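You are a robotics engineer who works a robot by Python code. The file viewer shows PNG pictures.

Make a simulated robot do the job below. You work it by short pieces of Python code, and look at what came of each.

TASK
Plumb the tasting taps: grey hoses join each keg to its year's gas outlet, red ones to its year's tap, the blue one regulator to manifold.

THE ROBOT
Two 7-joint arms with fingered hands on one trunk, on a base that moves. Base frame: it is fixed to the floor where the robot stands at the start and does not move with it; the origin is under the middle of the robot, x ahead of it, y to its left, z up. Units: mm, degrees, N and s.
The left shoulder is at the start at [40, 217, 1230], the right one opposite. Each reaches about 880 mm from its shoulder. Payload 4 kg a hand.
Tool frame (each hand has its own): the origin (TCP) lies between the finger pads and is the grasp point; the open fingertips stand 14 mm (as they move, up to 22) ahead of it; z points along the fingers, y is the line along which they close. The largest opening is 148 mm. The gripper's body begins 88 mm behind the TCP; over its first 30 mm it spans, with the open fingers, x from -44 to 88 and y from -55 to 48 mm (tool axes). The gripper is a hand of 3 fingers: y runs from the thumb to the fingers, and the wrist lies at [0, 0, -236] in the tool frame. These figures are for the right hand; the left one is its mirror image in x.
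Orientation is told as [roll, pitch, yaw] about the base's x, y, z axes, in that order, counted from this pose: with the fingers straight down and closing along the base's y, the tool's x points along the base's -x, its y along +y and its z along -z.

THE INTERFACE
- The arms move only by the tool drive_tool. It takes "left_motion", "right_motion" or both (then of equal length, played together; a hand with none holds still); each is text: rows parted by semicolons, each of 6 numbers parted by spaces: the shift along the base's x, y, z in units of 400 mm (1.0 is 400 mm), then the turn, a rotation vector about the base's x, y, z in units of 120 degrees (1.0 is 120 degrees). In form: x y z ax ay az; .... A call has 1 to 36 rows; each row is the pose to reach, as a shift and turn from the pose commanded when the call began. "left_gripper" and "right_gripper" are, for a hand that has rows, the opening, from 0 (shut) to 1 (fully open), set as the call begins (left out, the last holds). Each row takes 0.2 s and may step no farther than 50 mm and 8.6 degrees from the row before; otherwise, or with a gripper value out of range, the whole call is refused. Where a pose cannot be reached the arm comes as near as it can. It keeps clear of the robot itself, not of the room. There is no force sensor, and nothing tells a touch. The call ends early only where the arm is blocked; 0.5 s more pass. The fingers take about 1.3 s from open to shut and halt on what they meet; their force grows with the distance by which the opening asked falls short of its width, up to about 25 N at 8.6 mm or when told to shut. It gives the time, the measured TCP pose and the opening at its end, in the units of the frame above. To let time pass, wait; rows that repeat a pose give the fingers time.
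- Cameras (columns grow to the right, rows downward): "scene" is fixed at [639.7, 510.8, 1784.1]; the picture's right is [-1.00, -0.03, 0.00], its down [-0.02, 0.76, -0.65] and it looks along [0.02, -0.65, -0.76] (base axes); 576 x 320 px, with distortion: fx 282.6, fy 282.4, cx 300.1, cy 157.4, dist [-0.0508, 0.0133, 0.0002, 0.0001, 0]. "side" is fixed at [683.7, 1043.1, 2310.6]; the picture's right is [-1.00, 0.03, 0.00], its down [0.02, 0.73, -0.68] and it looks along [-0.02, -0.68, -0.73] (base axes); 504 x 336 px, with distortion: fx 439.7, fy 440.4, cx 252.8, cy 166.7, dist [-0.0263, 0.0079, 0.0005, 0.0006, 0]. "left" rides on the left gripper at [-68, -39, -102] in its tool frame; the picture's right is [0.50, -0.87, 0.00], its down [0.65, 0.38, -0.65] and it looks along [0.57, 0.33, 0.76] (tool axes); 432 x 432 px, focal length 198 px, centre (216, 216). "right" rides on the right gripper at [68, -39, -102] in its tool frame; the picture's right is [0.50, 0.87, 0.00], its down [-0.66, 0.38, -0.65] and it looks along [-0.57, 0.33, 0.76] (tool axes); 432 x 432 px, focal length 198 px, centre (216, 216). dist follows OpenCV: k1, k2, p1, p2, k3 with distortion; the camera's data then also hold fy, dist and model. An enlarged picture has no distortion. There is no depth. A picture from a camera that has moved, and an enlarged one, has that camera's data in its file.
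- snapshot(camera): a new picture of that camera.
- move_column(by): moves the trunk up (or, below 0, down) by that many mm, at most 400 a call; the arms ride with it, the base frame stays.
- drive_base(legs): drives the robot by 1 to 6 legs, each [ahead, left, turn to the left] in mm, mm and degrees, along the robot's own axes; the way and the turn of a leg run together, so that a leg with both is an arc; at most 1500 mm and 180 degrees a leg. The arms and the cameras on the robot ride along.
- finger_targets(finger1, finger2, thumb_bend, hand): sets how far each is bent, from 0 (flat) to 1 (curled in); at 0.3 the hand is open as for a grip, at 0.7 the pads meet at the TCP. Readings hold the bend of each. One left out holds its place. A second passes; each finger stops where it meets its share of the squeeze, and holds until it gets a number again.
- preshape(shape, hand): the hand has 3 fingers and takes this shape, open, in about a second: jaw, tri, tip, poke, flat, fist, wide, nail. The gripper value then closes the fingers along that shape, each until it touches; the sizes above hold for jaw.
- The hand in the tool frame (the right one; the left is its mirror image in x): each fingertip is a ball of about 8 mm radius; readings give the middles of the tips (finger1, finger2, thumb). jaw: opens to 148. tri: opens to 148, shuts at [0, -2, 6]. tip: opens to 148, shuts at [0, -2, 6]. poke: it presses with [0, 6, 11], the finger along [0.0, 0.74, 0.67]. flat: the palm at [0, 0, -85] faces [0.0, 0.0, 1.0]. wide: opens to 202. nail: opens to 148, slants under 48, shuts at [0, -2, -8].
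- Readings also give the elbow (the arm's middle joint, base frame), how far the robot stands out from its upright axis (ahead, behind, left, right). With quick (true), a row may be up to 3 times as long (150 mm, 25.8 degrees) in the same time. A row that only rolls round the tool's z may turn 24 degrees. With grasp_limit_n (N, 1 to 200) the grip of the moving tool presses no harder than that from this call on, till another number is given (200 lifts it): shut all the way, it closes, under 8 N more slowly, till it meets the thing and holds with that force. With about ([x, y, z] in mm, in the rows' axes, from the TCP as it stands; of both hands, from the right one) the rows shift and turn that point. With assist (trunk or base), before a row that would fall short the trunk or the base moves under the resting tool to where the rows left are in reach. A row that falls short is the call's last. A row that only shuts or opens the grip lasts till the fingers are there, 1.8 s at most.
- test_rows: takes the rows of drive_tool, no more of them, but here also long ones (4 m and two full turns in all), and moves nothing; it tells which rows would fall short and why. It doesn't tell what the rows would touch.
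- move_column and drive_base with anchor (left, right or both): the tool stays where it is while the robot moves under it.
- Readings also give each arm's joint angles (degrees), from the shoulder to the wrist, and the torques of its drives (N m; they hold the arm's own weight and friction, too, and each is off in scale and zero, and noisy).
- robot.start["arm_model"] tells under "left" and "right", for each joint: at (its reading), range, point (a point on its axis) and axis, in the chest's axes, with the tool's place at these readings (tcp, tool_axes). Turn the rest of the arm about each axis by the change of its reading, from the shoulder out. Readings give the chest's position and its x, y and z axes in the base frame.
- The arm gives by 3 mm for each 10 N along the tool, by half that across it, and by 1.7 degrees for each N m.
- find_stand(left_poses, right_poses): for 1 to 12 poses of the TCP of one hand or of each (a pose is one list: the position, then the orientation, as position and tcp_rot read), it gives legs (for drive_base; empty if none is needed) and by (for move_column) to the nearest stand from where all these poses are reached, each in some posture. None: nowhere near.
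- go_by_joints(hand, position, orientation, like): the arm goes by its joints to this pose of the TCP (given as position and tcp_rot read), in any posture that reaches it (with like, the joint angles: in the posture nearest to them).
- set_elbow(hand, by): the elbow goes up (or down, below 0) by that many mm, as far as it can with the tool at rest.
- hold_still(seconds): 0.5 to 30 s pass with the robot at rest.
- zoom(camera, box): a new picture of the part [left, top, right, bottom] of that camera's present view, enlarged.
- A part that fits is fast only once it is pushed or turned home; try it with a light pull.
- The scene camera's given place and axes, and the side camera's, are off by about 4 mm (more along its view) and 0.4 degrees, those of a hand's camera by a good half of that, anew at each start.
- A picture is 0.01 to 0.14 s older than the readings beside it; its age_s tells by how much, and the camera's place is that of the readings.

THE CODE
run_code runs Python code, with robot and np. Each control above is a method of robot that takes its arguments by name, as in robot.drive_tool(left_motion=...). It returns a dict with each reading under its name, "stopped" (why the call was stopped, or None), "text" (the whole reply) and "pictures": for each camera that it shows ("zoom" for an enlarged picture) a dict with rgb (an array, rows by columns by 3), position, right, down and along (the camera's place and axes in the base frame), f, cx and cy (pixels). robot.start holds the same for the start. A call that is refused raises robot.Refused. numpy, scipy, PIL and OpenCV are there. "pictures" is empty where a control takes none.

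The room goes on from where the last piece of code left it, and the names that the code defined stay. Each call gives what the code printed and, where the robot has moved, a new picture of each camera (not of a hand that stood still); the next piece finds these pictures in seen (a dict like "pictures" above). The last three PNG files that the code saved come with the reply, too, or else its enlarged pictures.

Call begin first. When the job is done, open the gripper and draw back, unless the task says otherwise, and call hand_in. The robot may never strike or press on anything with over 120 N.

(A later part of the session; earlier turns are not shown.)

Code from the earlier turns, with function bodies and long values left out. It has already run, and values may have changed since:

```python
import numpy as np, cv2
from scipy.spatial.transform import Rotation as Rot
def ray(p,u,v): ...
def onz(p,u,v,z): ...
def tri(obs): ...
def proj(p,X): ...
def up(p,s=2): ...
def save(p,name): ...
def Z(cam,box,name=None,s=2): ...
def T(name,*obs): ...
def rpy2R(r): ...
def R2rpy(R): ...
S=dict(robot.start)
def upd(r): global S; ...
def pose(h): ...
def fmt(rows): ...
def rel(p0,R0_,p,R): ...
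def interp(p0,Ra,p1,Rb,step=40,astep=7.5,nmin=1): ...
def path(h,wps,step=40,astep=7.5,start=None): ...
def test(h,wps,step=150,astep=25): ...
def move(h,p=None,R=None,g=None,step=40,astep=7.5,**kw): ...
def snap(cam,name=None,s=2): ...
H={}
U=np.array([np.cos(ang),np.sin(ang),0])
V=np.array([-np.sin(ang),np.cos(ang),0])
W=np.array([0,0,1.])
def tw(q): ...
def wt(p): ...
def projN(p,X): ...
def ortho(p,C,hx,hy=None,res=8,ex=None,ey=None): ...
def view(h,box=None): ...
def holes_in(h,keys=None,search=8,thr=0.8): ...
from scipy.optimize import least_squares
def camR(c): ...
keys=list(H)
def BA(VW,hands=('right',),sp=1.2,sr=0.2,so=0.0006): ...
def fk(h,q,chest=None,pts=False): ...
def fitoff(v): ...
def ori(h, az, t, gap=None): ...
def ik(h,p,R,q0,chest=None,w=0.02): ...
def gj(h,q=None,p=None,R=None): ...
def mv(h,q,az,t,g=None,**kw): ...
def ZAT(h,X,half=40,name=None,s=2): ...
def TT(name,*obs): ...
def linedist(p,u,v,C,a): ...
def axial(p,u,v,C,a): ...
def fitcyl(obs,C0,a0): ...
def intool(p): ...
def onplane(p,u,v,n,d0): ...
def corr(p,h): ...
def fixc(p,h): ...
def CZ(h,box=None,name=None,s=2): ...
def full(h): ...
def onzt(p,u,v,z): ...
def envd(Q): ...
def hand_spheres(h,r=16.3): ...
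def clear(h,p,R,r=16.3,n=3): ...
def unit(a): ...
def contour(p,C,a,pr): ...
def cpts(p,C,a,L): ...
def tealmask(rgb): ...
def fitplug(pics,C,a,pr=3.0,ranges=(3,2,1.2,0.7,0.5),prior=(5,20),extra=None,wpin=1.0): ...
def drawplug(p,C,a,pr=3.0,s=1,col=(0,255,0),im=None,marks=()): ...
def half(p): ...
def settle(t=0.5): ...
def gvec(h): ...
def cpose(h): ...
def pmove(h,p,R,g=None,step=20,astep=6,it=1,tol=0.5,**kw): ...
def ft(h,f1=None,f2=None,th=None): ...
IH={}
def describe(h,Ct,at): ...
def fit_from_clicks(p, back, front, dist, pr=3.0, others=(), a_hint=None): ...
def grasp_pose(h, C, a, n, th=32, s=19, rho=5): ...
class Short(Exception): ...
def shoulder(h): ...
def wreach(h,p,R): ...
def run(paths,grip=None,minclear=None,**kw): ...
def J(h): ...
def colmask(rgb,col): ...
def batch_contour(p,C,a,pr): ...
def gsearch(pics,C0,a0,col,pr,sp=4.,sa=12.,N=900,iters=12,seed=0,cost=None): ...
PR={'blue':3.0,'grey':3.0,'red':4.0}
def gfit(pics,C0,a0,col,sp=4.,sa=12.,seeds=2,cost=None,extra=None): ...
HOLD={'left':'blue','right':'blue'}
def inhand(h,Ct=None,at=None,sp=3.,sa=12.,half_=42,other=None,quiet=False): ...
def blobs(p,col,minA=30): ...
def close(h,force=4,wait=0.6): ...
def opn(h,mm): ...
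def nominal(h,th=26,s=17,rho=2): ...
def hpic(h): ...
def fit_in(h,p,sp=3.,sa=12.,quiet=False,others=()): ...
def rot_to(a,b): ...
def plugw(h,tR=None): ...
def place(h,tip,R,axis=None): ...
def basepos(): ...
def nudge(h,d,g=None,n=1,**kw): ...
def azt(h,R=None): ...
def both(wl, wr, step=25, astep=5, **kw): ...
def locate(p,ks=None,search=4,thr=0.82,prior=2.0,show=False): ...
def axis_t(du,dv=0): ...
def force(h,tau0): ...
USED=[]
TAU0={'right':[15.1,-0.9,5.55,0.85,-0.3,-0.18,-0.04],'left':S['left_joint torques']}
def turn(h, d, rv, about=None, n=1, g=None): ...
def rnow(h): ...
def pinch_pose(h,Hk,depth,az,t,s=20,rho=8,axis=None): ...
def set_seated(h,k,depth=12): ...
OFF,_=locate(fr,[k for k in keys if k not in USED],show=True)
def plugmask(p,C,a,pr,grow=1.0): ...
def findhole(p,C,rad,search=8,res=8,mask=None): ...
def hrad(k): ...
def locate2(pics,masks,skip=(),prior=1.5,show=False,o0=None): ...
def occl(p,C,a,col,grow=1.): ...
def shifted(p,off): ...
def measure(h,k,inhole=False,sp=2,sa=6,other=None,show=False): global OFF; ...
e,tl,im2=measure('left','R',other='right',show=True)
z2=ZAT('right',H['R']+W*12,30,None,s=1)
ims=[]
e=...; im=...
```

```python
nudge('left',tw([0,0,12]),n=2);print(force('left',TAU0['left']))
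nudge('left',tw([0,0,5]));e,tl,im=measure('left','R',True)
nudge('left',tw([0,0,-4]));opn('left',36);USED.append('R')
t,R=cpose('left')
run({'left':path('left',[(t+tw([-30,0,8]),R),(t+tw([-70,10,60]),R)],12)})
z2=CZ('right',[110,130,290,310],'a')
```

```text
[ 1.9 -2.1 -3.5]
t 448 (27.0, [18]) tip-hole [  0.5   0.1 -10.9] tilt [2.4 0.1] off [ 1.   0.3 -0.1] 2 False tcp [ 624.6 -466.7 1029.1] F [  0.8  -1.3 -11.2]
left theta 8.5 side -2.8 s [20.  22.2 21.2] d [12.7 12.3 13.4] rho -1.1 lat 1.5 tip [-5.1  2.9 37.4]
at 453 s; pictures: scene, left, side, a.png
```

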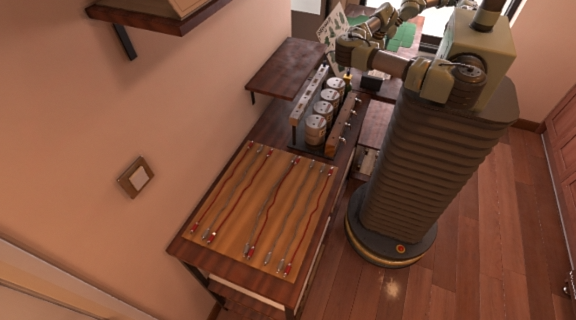

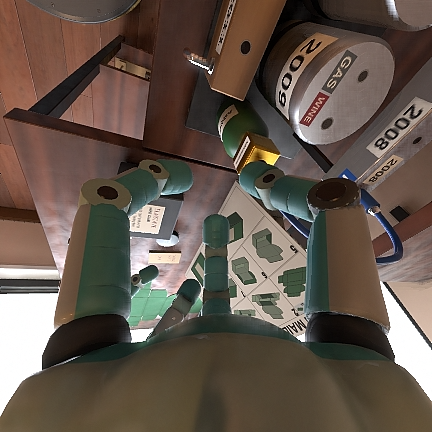

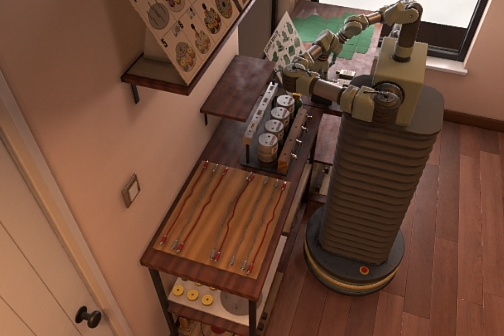

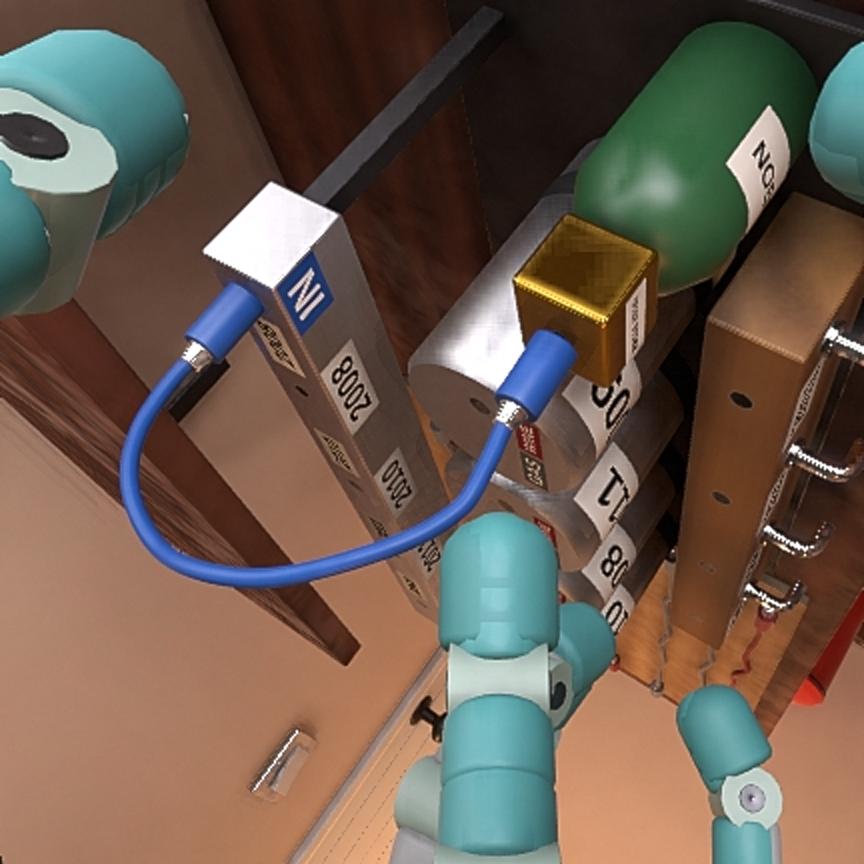

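```python
cpose('right');cpose('left')
run({'left':path('left',[(tw([540,-400,1200]),ori('left',-20,10)),(tw([600,-130,1270]),ori('left',-60,0))],35,7)})
run({'right':path('right',[(tw([540,-600,1220]),ori('right',30,25)),(tw([560,-480,1270]),ori('right',50,15))],35,7)})
r=upd(robot.drive_base(legs=[[0,530,0]]));print(r['stopped'],basepos(),wt(pose('left')[0]),wt(pose('right')[0]))
mv('left',[640,330,1150],-60,0);settle(0.5)
def board_ortho(p,res=2):
    im,X=ortho(p,tw([730,220,873]),280,230,res=res);return im
fl=CZ('left',None,None,s=2);fr=CZ('right',None,None,s=2)
save(np.hstack([fl['rgb'],fr['rgb']]),'a')
sd=fixc(e_,'side') if 'e_' in globals() else None
```

```text
None (array([183.95127787, 247.49021672]), -20.1) [ 601.74273418  401.87097664 1268.6       ] [ 562.91977705   50.53043244 1272.2       ]
at 465 s; pictures: scene, right, left, side, a.png
```

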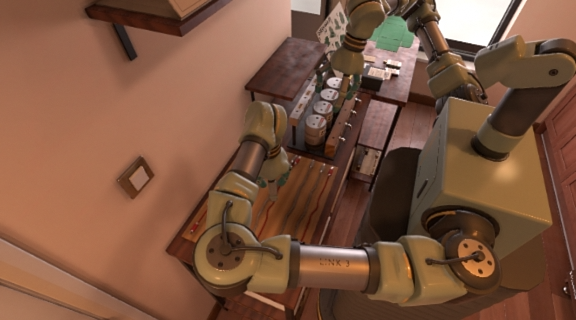

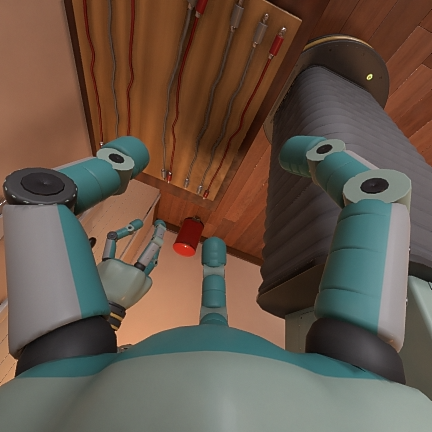

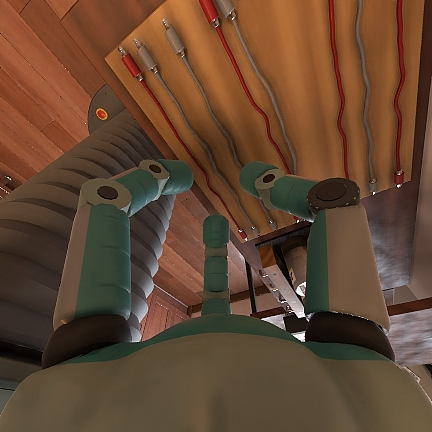

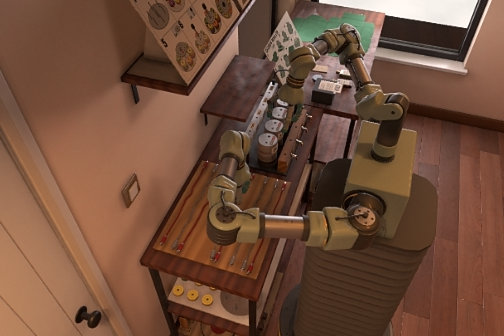

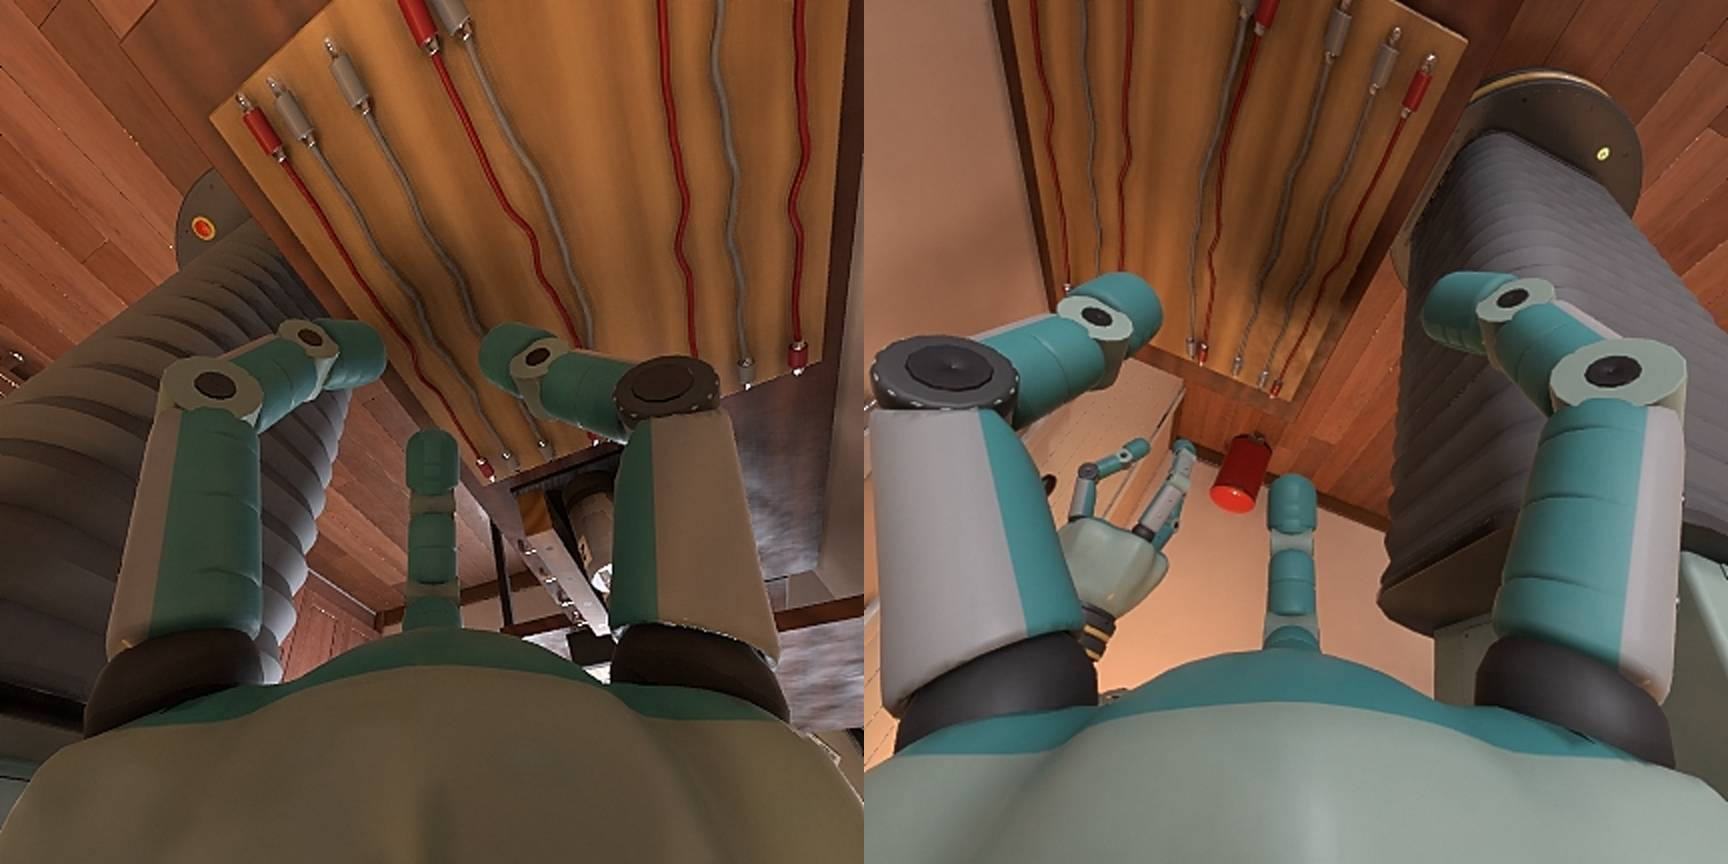

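```python
def grid_ortho(p,uc,vc,hv,hu,z=874,res=2.,stepg=50):
    im,X=ortho(p,tw([uc,vc,z]),hv,hu,res=res);im=im.copy()
    for v in np.arange(np.ceil((vc-hv)/stepg)*stepg,vc+hv,stepg):
        x=int((vc+hv-v)*res);cv2.line(im,(x,0),(x,8),(0,255,255),1);cv2.putText(im,'%d'%v,(x-12,20),0,.4,(0,255,255),1)
    for u in np.arange(np.ceil((uc-hu)/stepg)*stepg,uc+hu,stepg):
        y=int((uc+hu-u)*res);cv2.line(im,(0,y),(8,y),(0,255,255),1);cv2.putText(im,'%d'%u,(10,y+4),0,.4,(0,255,255),1)
    return im
sc0=fixc(robot.start['pictures']['scene'],'scene')
save(np.hstack([grid_ortho(sc0,735,225,280,235,res=1.5),grid_ortho(fl,735,225,280,235,res=1.5)]),'a')
```

```text
at 465 s; pictures: a.png
```

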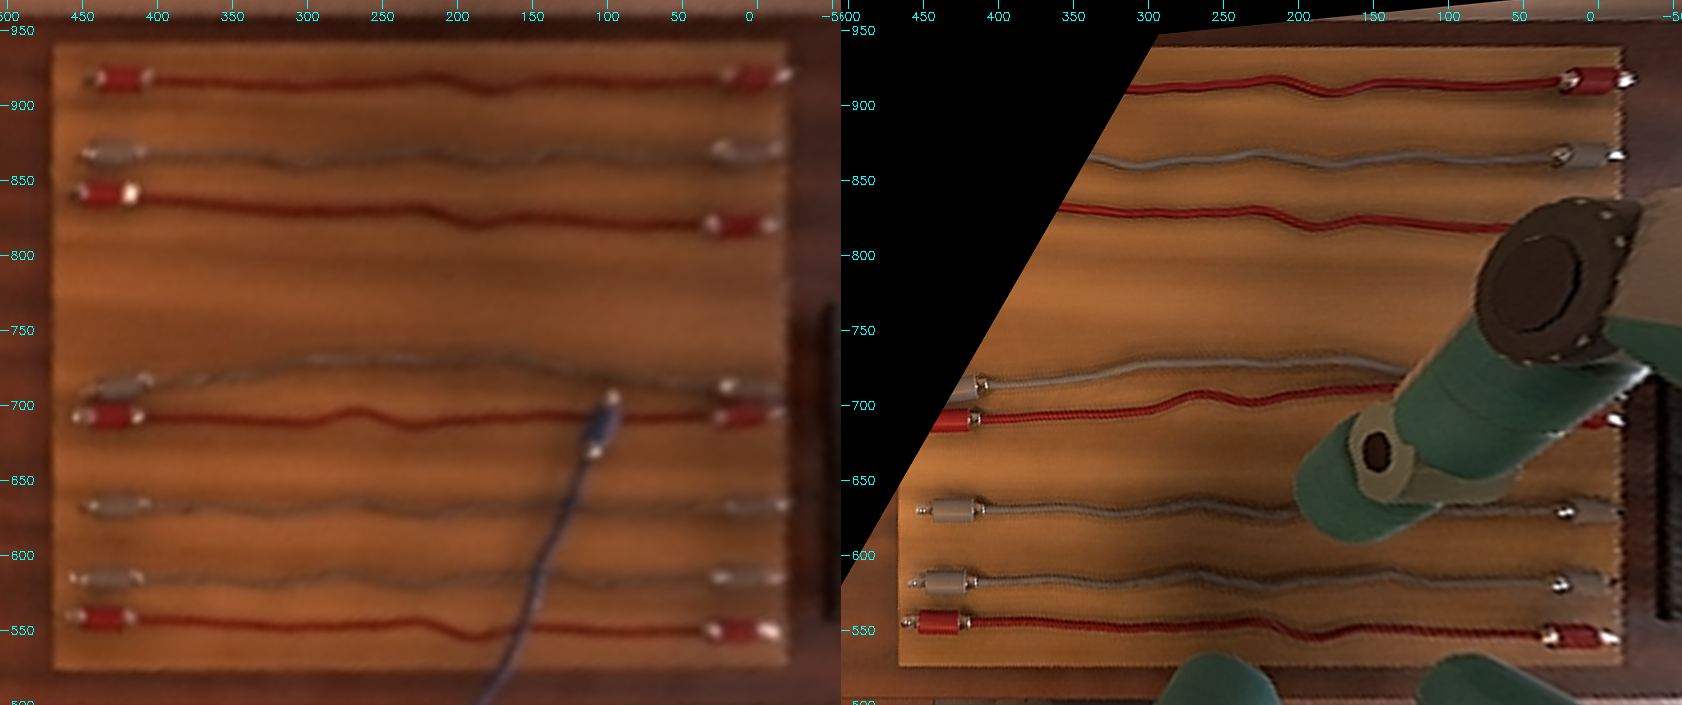

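```python
ZB=874.5
def fit_lying(h,Cg,ag,col,sp=4,sa=6,half_=40,z=None):
    z=z or ZB;p=ZAT(h,Cg-10*ag,half_,None,s=1)
    cost=lambda C,a:((C[:,2]-z)/1.)**2*.7+(a[:,2]/.03)**2*.7
    extra=lambda C,a:np.array([(C[2]-z)/.5,a[2]/.01])
    C,a,n=gfit([p],Cg,ag,col,sp,sa,cost=cost,extra=extra);print('lying',wt(C).round(1),wt(a).round(3),n)
    return C,a,drawplug(p,C,a,PR[col])
def top_pose(h,C,a,tipz,y0=-5.5):
    # hose leaves on finger 2's side
    x=-unit([a[0],a[1],0])*(1 if h=='left' else -1);z=-W;R=np.c_[x,np.cross(z,x),z];M=C-13*a
    p=M-R@[0,y0,0];p[2]=tipz;return p,R
HOLD={'left':'grey','right':'grey'}
Cg,ag=tw([630,443,ZB]),V.copy();p1,R1=top_pose('left',Cg,ag,950);print(azt('left',R1))
upd(robot.preshape(shape='nail',hand='left'))
run({'left':path('left',[(p1,R1)],30)},grip={'left':42/148});settle(0.6)
C1,a1,im=fit_lying('left',Cg,ag,'grey');print(S['left_fingertips'])
p1,R1=top_pose('left',C1,a1,895);pmove('left',p1,R1,step=15,it=0)
C1,a1,im2=fit_lying('left',C1,a1,'grey',2,3)
save(np.hstack([im,im2]),'a')
```

```text
(np.float64(-60.0), np.float64(0.0), np.float64(0.0))
lying [629.3 442.7 875.4] [ 0.004  1.    -0.006] (53.5, [69])
[[-25.0, 14.6, -8.2], [25.1, 14.1, -7.7], [-0.5, -28.8, -7.4]]
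lying [629.5 442.5 876. ] [ 0.001  1.    -0.012] (44.7, [74])
at 471 s; pictures: scene, left, side, a.png
```

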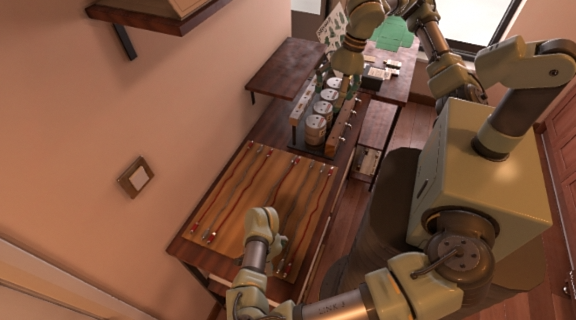

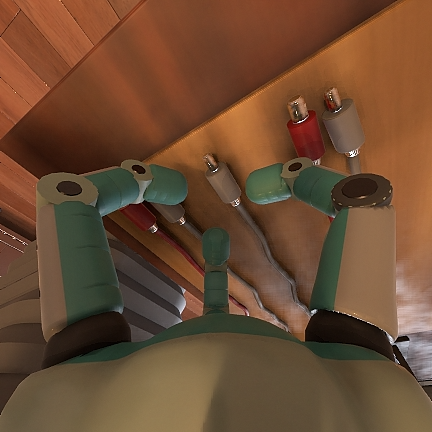

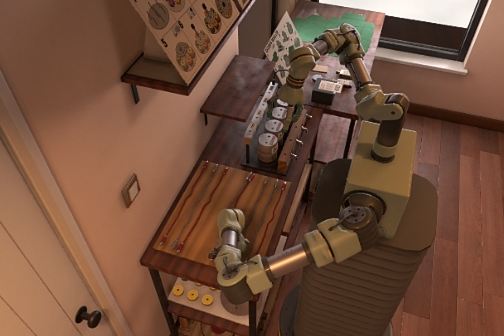

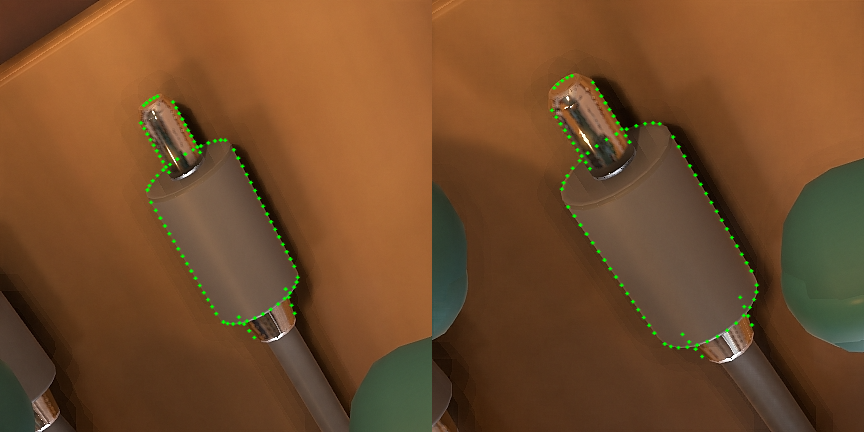

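```python
ZB=875.3
p1,R1=top_pose('left',C1,a1,876);pmove('left',p1,R1,step=10,it=1);nudge('left',[0,0,-2]);TAU0['left']=S['left_joint torques']
for i in range(5):
    nudge('left',[0,0,-2]);F=force('left',TAU0['left']);print(wt(cpose('left')[0]).round(1),F,S['left_fingertips'])
    if F[2]>1.5:break
ims=[hpic('left')['rgb']]
close('left',5,0.5);ims.append(hpic('left')['rgb'])
nudge('left',[0,0,32],n=4);ims.append(hpic('left')['rgb']);print(S['left_fingertips'])
save(np.hstack(ims),'a')
```

```text
[624.8 429.5 871.6] [ 0.1 -0.4 -0.3] [[-25.0, 14.6, -8.2], [25.1, 14.1, -7.7], [-0.5, -28.8, -7.4]]
[624.2 430.1 868.8] [ 0.1 -0.1  0.3] [[-25.0, 14.6, -8.2], [25.1, 14.1, -7.7], [-0.5, -28.8, -7.4]]
[623.6 430.  868.4] [-0.6 -0.2  2.6] [[-24.1, 14.3, -9.5], [25.0, 15.8, -8.5], [-0.5, -28.8, -7.4]]
gap 22.1 [[-14.0, 8.0, -9.0], [14.1, 9.0, -8.5], [-0.1, -20.0, -9.2]]
[[-13.5, 8.8, -9.2], [14.1, 8.1, -9.5], [0.3, -19.2, -9.4]]
at 477 s; pictures: scene, left, side, a.png
```

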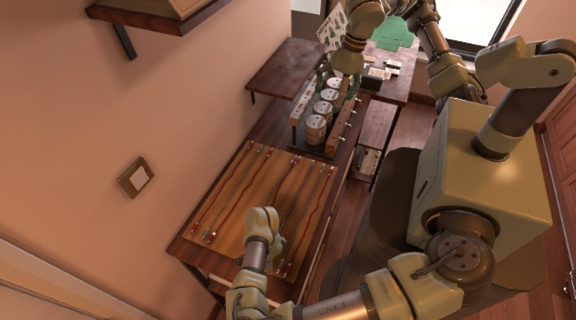

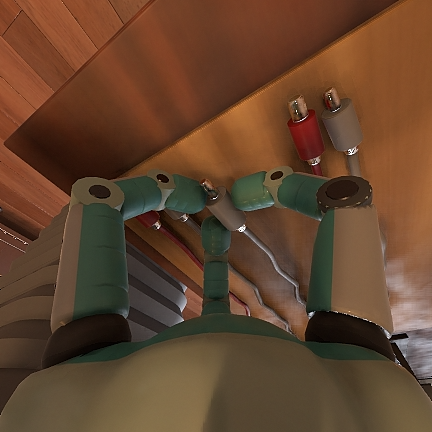

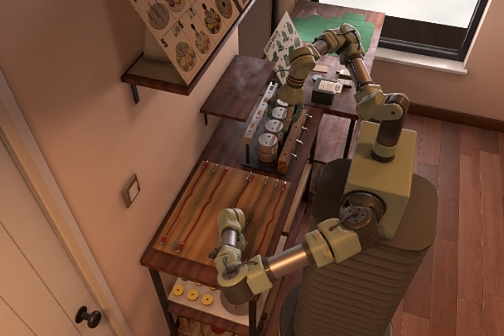

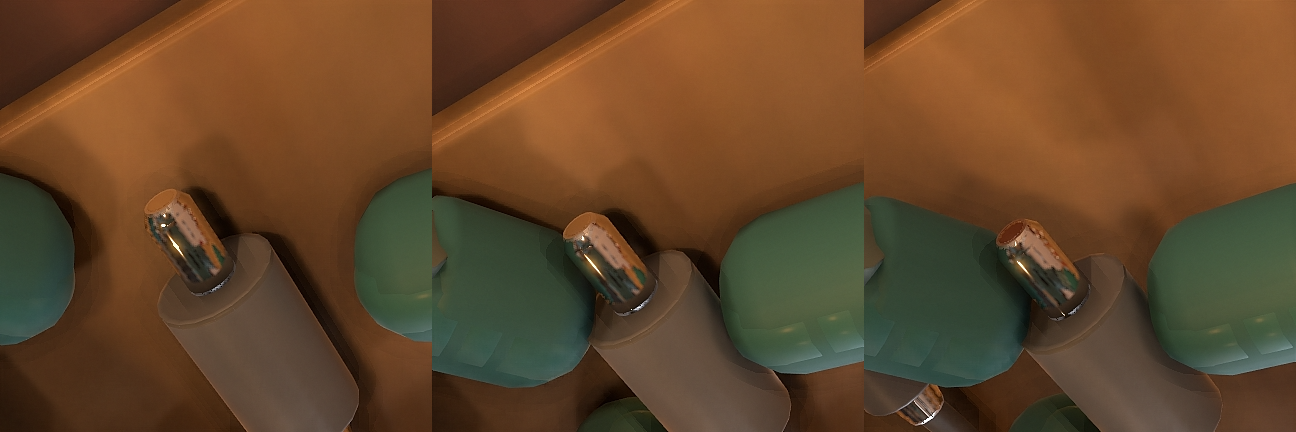

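```python
tl,Rl=cpose('left')
both([(tw([635,400,1020]),Rl),(tw([650,370,1120]),Rl),(tw([655,350,1200]),Rl)],[(tw([580,50,1200]),ori('right',65,20)),(tw([600,50,1130]),ori('right',75,25)),(tw([620,70,1050]),ori('right',80,28))],step=22,grip={'right':60/148})
settle(1);print(S['left_fingertips'])
fr=CZ('right',None,'a');save(hpic('left'),'b')
```

```text
[[-10.3, 6.4, -10.6], [13.2, 8.0, -7.6], [0.3, -17.8, -9.2]]
at 482 s; pictures: scene, right, left, side, a.png, b.png
```

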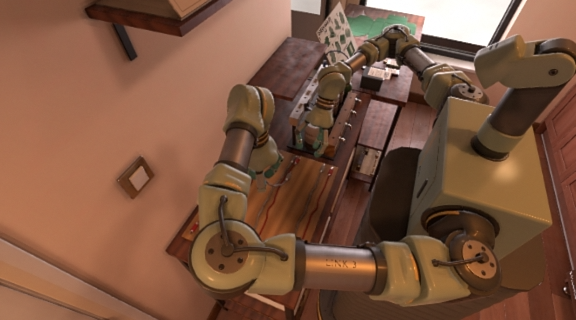

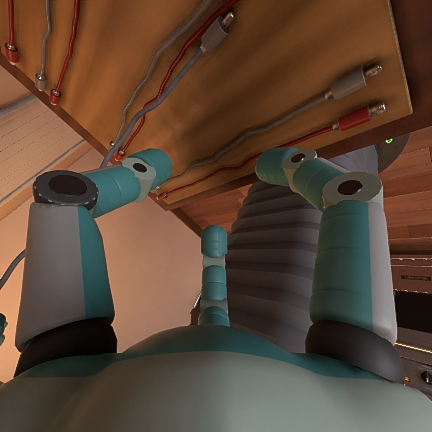

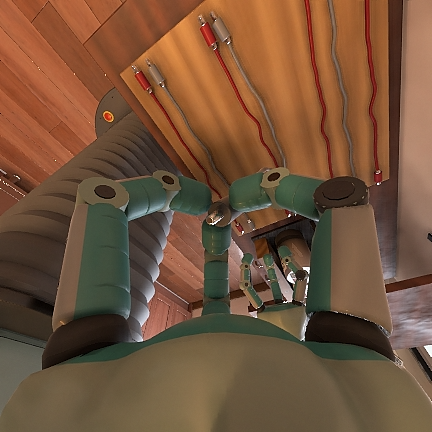

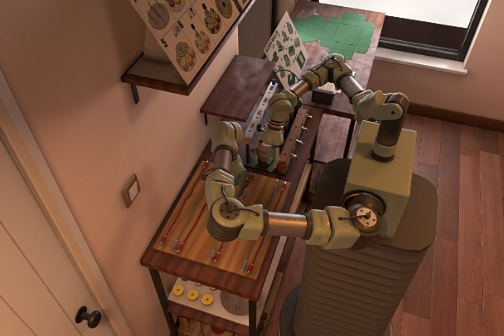

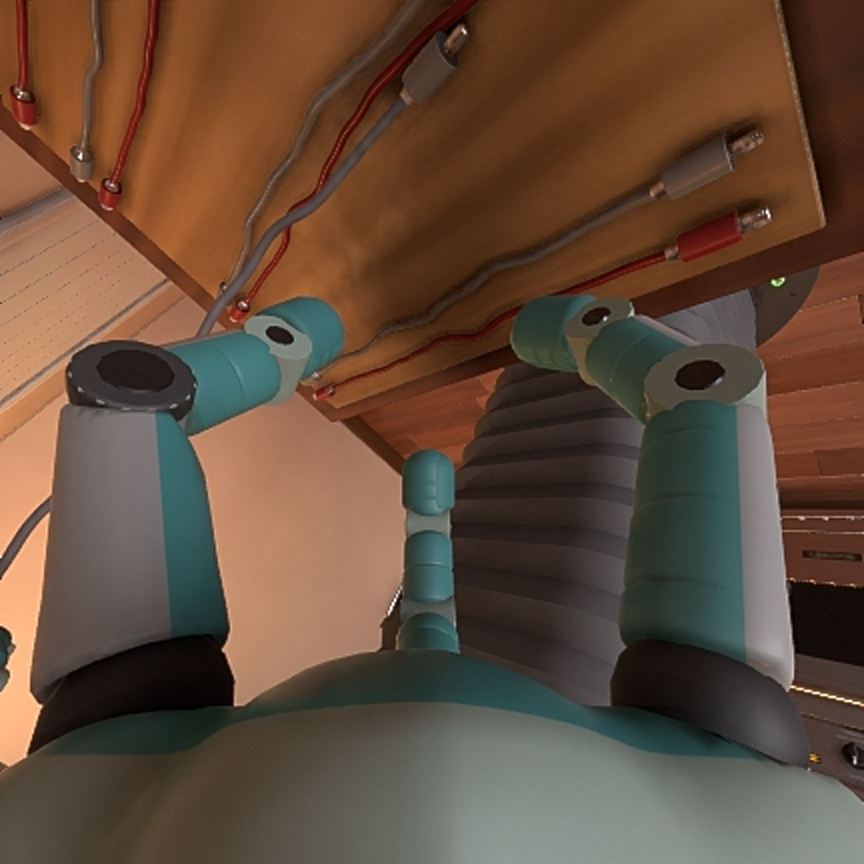

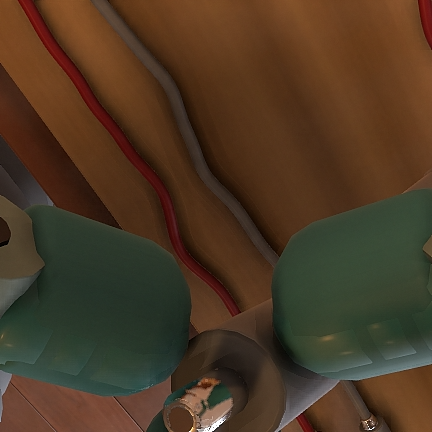

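```python
pl=CZ('left',[165,165,275,275],None,s=1);t,R=pl['tcp']
at=unit([-.75,0,-.65]);C,a_,n=gfit([pl],t+R@(np.array([0,-4,-9.])+13*at),R@at,'grey',4,15,seeds=3);print(n,R.T@(C-t),R.T@a_)
pr_=CZ('right',[0,240,110,350],None,s=1)
save(np.hstack([drawplug(pl,C,a_),pr_['rgb'],cv2.resize(ZAT('scene',t,27,None,s=1)['rgb'],(778,432))]),'a')
```

```text
(36.1, [66]) [ -4.46677841  -3.01533478 -20.37772631] [-0.60696708 -0.24917941 -0.75465263]
at 482 s; pictures: a.png
```

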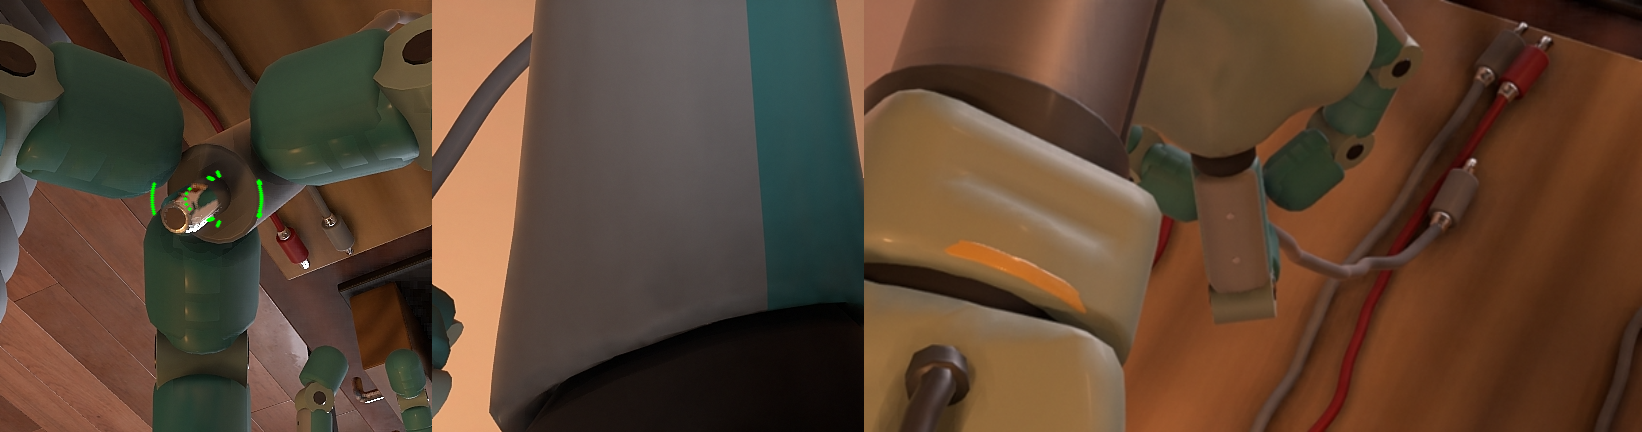

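```python
tl,Rl=cpose('left')
run({'left':path('left',[(tw([655,400,1120]),Rl),(tw([650,450,1020]),Rl),(tw([645,480,930]),Rl)],30)})
print(S['left_fingertips']);pl=CZ('left',[140,140,300,300],None,s=1)
save(np.hstack([pl['rgb'],cv2.resize(ZAT('scene',pose('left')[0],27,None,s=1)['rgb'],(778,432)),ZAT('right',pose('left')[0],36,None,s=1)['rgb']]),'a')
```

```text
[[-10.4, 6.4, -8.7], [14.2, 7.3, -8.0], [0.5, -16.8, -9.2]]
at 485 s; pictures: scene, left, side, a.png
```

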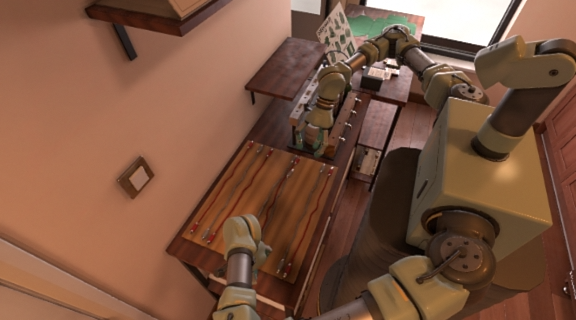

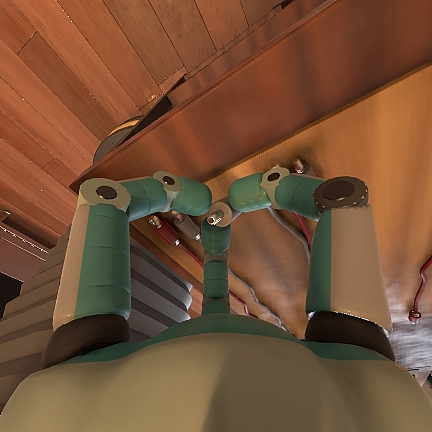

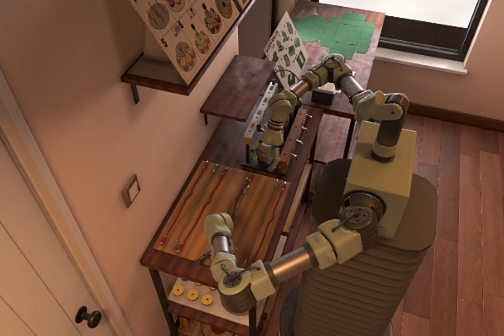

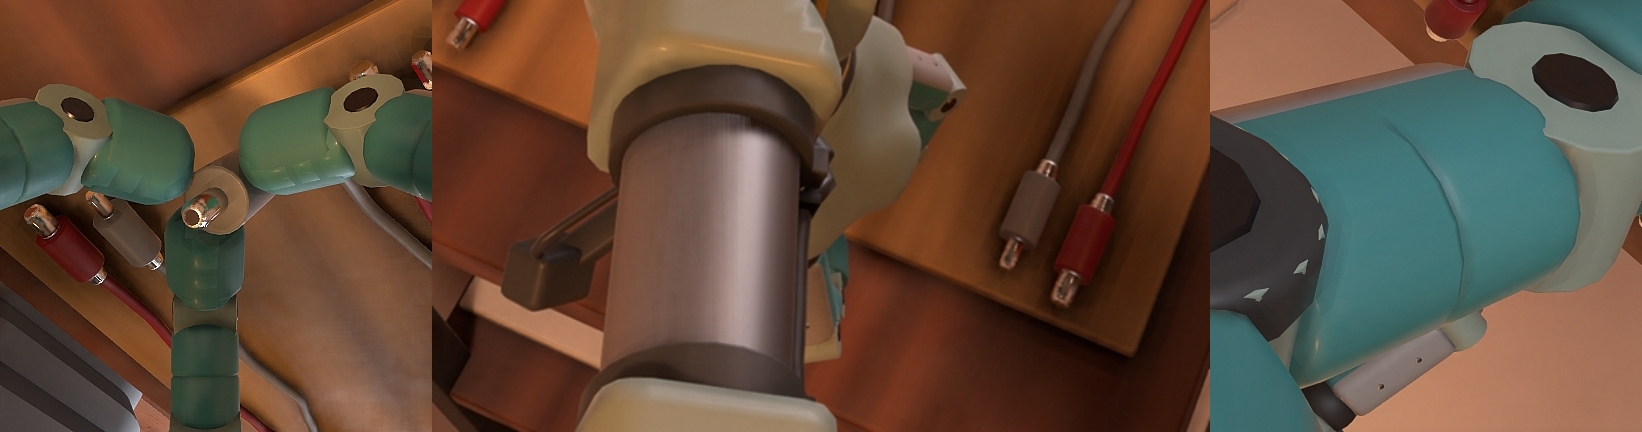

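```python
tl,Rl=cpose('left');R2=Rot.from_rotvec(-U*np.radians(-30)).as_matrix()@Rl;print(wt(R2[:,2]))
if wt(R2[:,2])[1]>0:R2=Rot.from_rotvec(U*np.radians(-30)).as_matrix()@Rl
print(wt(R2[:,2]))
run({'left':path('left',[(tw([638,440,915]),R2),(tw([632,415,889]),R2)],12,5)})
opn('left',44);settle(0.5)
run({'left':path('left',[(tw([632,430,930]),R2),(tw([635,410,990]),Rl)],20,6)});settle(0.5)
fl=CZ('left',None,None,s=2);save(np.hstack([fl['rgb'],cv2.resize(grid_ortho(fl,660,380,120,120,res=3.6),(864,864))]),'a')
```

```text
[ 8.04288425e-05  4.96413781e-01 -8.68086028e-01]
[ 8.04288425e-05 -5.03577663e-01 -8.63949959e-01]
at 492 s; pictures: scene, left, side, a.png
```

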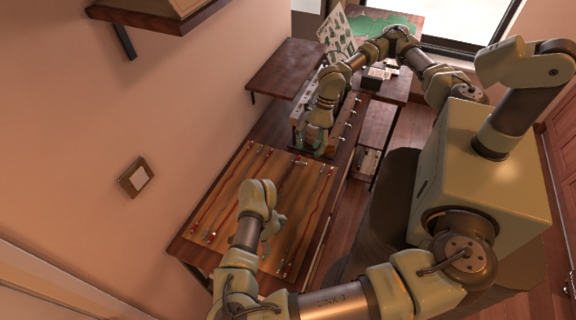

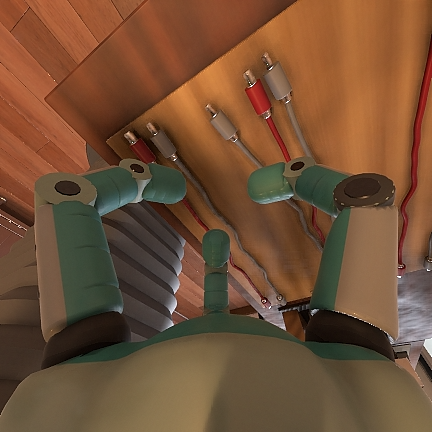

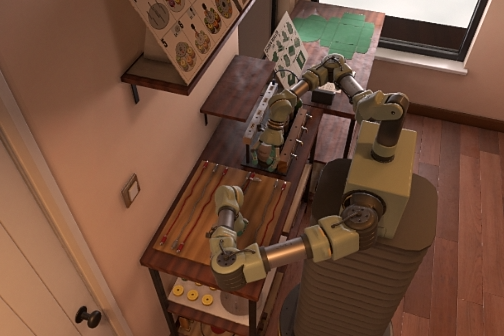

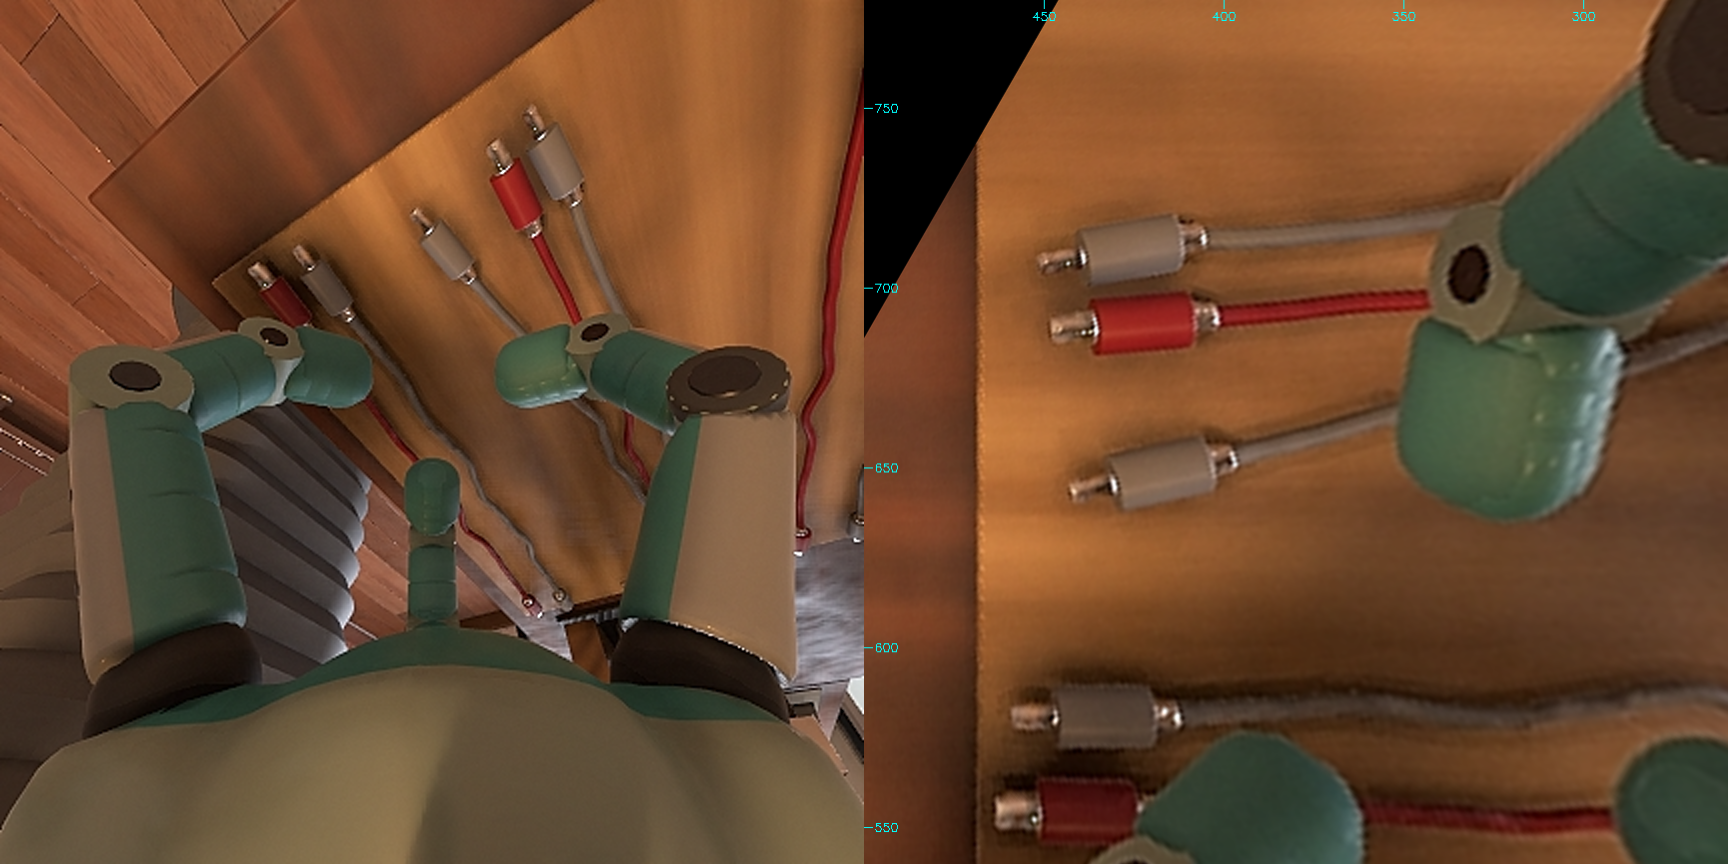

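```python
def top_pose(h,C,a,tipz,y0=-7,s=30):
    x=-unit([a[0],a[1],0])*(1 if h=='left' else -1);z=-W;R=np.c_[x,np.cross(z,x),z];M=C-s*a
    p=M-R@[0,y0,0];p[2]=tipz;return p,R
def touch_down(h,z0=873.5,lim=1.5):
    TAU0[h]=None;nudge(h,[0,0,-2]);TAU0[h]=S[h+'_joint torques']
    for i in range(5):
        nudge(h,[0,0,-2]);F=force(h,TAU0[h])
        if F[2]>lim:break
    print('touch',wt(cpose(h)[0]).round(1),F)
Cg,ag=tw([646,430,ZB]),tw(unit([-.17,1,0]))
p1,R1=top_pose('left',Cg,ag,900,y0=-9.5);pmove('left',p1,R1,g=34/148,step=25,it=0);settle(0.5)
C1,a1,im=fit_lying('left',Cg,ag,'grey',3,5)
p1,R1=top_pose('left',C1,a1,875,y0=-9.5);pmove('left',p1,R1,step=10,it=1);touch_down('left')
BB=[150,130,290,270];ims=[im,CZ('left',BB,None,s=1)['rgb']]
close('left',7,0.5);ims.append(CZ('left',BB,None,s=1)['rgb'])
nudge('left',[0,0,32],n=4);nudge('left',tw([0,-15,68]),n=4);ims.append(CZ('left',BB,None,s=1)['rgb']);print(S['left_fingertips'])
save(np.hstack(ims),'a')
```

```text
lying [647.  431.  876.6] [-0.213  0.977 -0.007] (48.1, [68])
touch [647.3 399.8 875.8] [-0.   0.3  4.4]
gap 8.2 [[-10.0, 8.5, -9.1], [9.1, 4.7, -8.3], [0.0, -11.6, -8.5]]
[[-10.0, 8.5, -9.1], [9.1, 4.7, -8.3], [0.0, -11.6, -8.5]]
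at 502 s; pictures: scene, left, side, a.png
```

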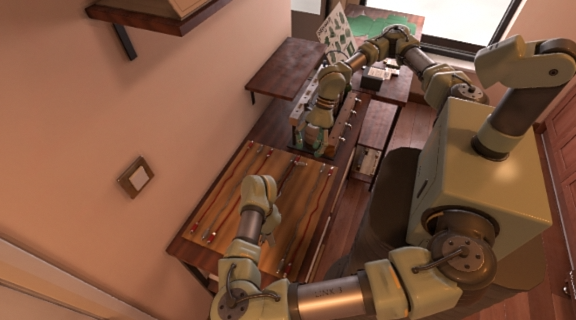

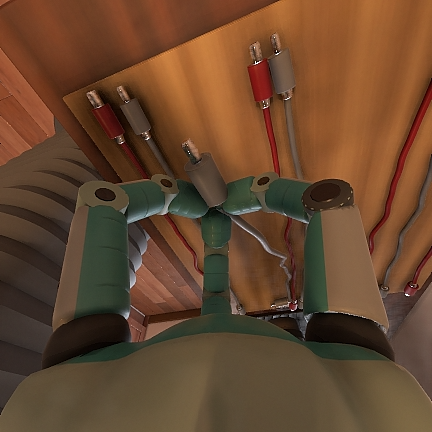

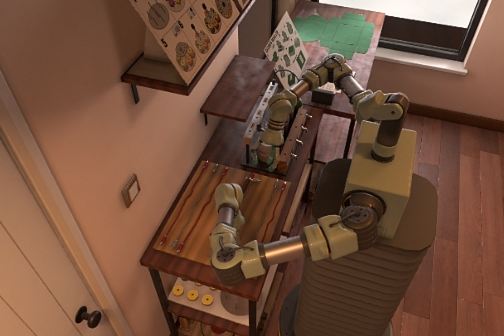

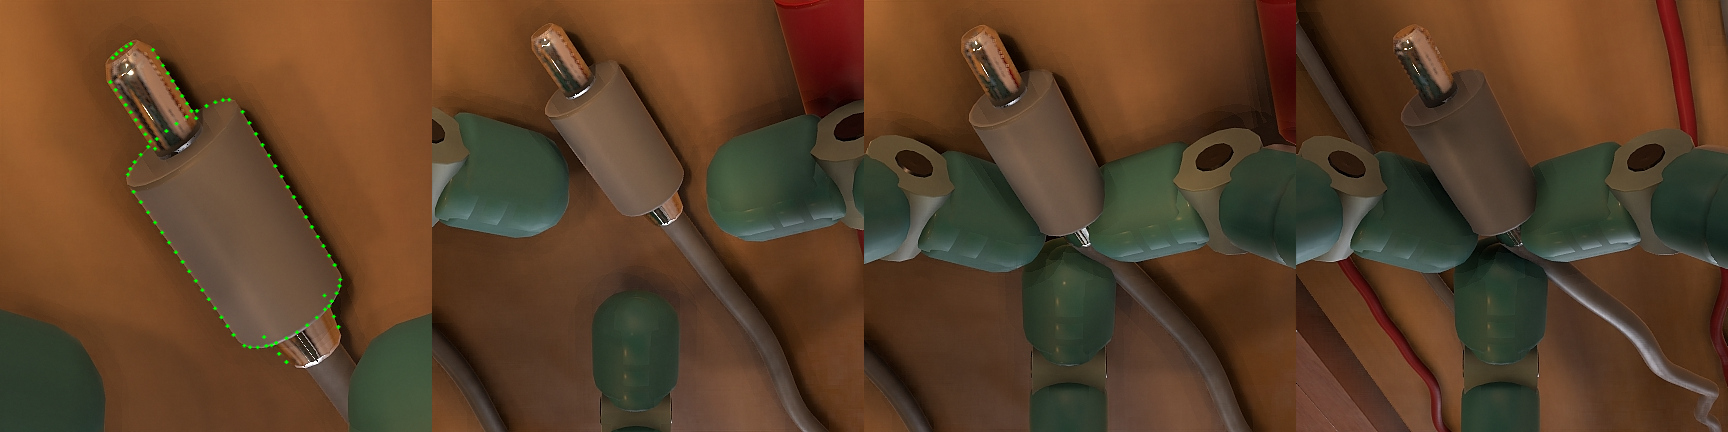

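```python
tl,Rl=cpose('left');Rl2=ori('left',-70,15)
run({'left':path('left',[(tw([655,350,1120]),Rl),(tw([660,310,1230]),Rl2),(tw([660,270,1280]),Rl2)],20,5)})
settle(1);print(S['left_fingertips'],J('left'))
fr=CZ('right',None,'a');save(np.hstack([CZ('left',BB,None,s=1)['rgb'],full('left')['rgb']]),'b')
```

```text
[[-10.0, 8.5, -9.1], [8.1, 5.4, -7.0], [0.0, -11.6, -8.5]] [106, 24, -77, 99, -111, 112, 33]
at 508 s; pictures: scene, left, side, a.png, b.png
```

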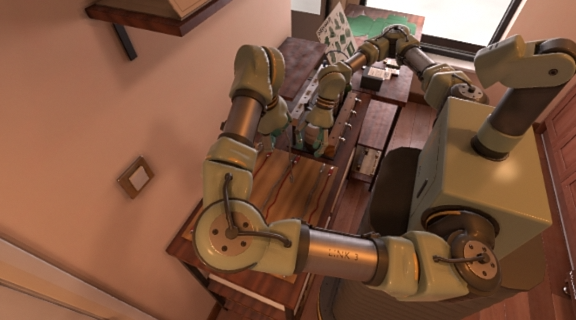

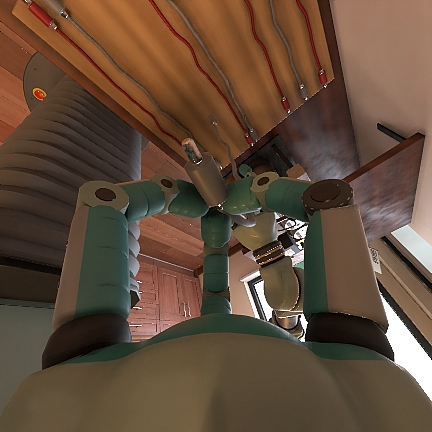

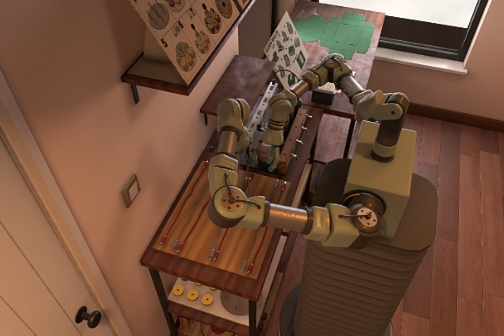

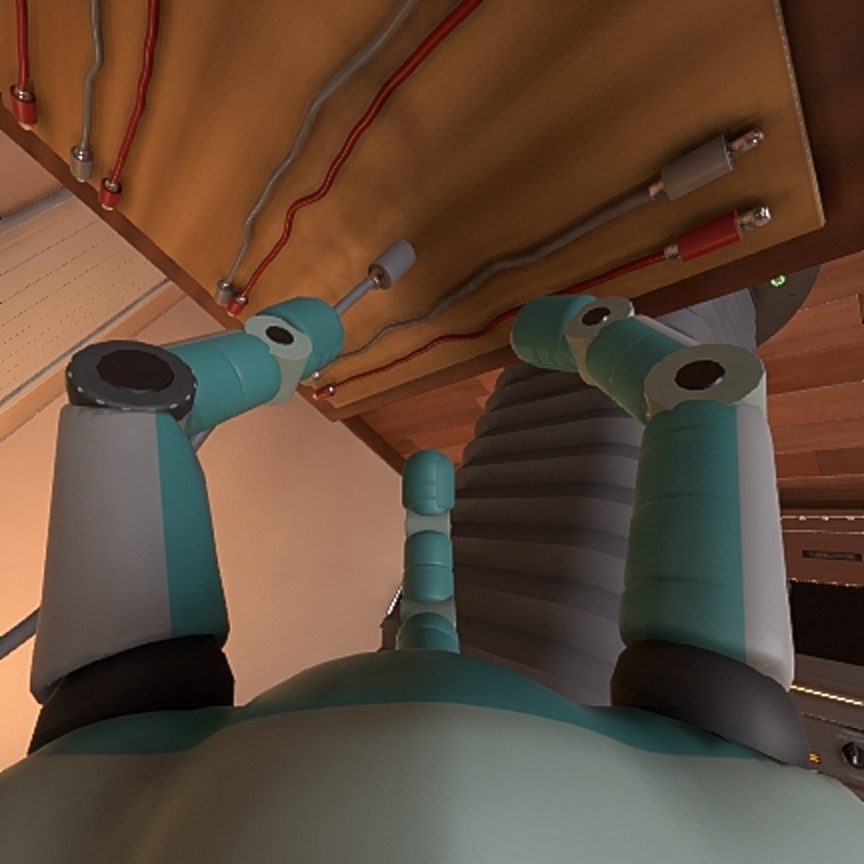

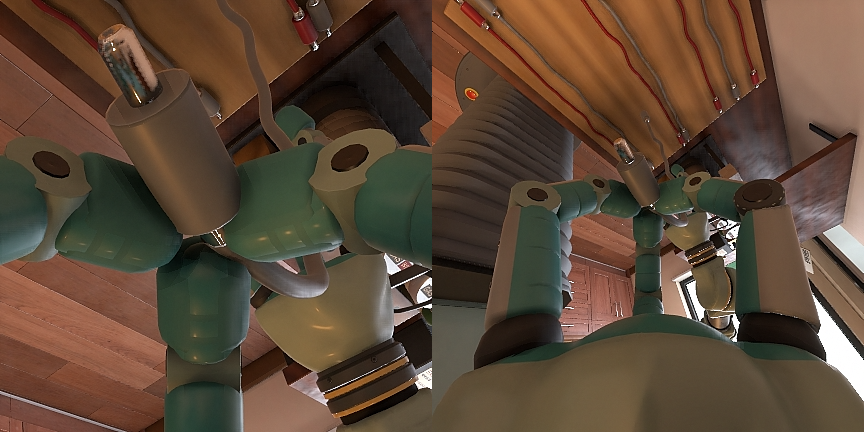

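```python
fl=full('left');X=TT('body',(fr,392,263),(fl,215.5,122))
res=[]
for i in range(3):
    z1=ZAT('right',X,36,None,s=1);z2=ZAT('left',X,36,None,s=1);C2,a2,n=gfit([z1],X-13*W,-W,'grey',7,10);print(S['t'],wt(C2+12*a2).round(1),wt(a2).round(2),n);res.append(drawplug(z1,C2,a2));settle(0.5)
save(np.hstack(res+[drawplug(z2,C2,a2)]),'a')
```

```text
body [652.1 144.9 944.6] [9.9, 9.9]
506.9 [648.7 150.7 918.2] [-0.03 -0.03 -1.  ] (48.3, [59])
513.2 [661.6 151.8 916.6] [ 0.01 -0.05 -1.  ] (47.7, [59])
515.9 [654.6 160.1 916.6] [-0.01 -0.   -1.  ] (47.3, [57])
at 517 s; pictures: scene, side, a.png
```

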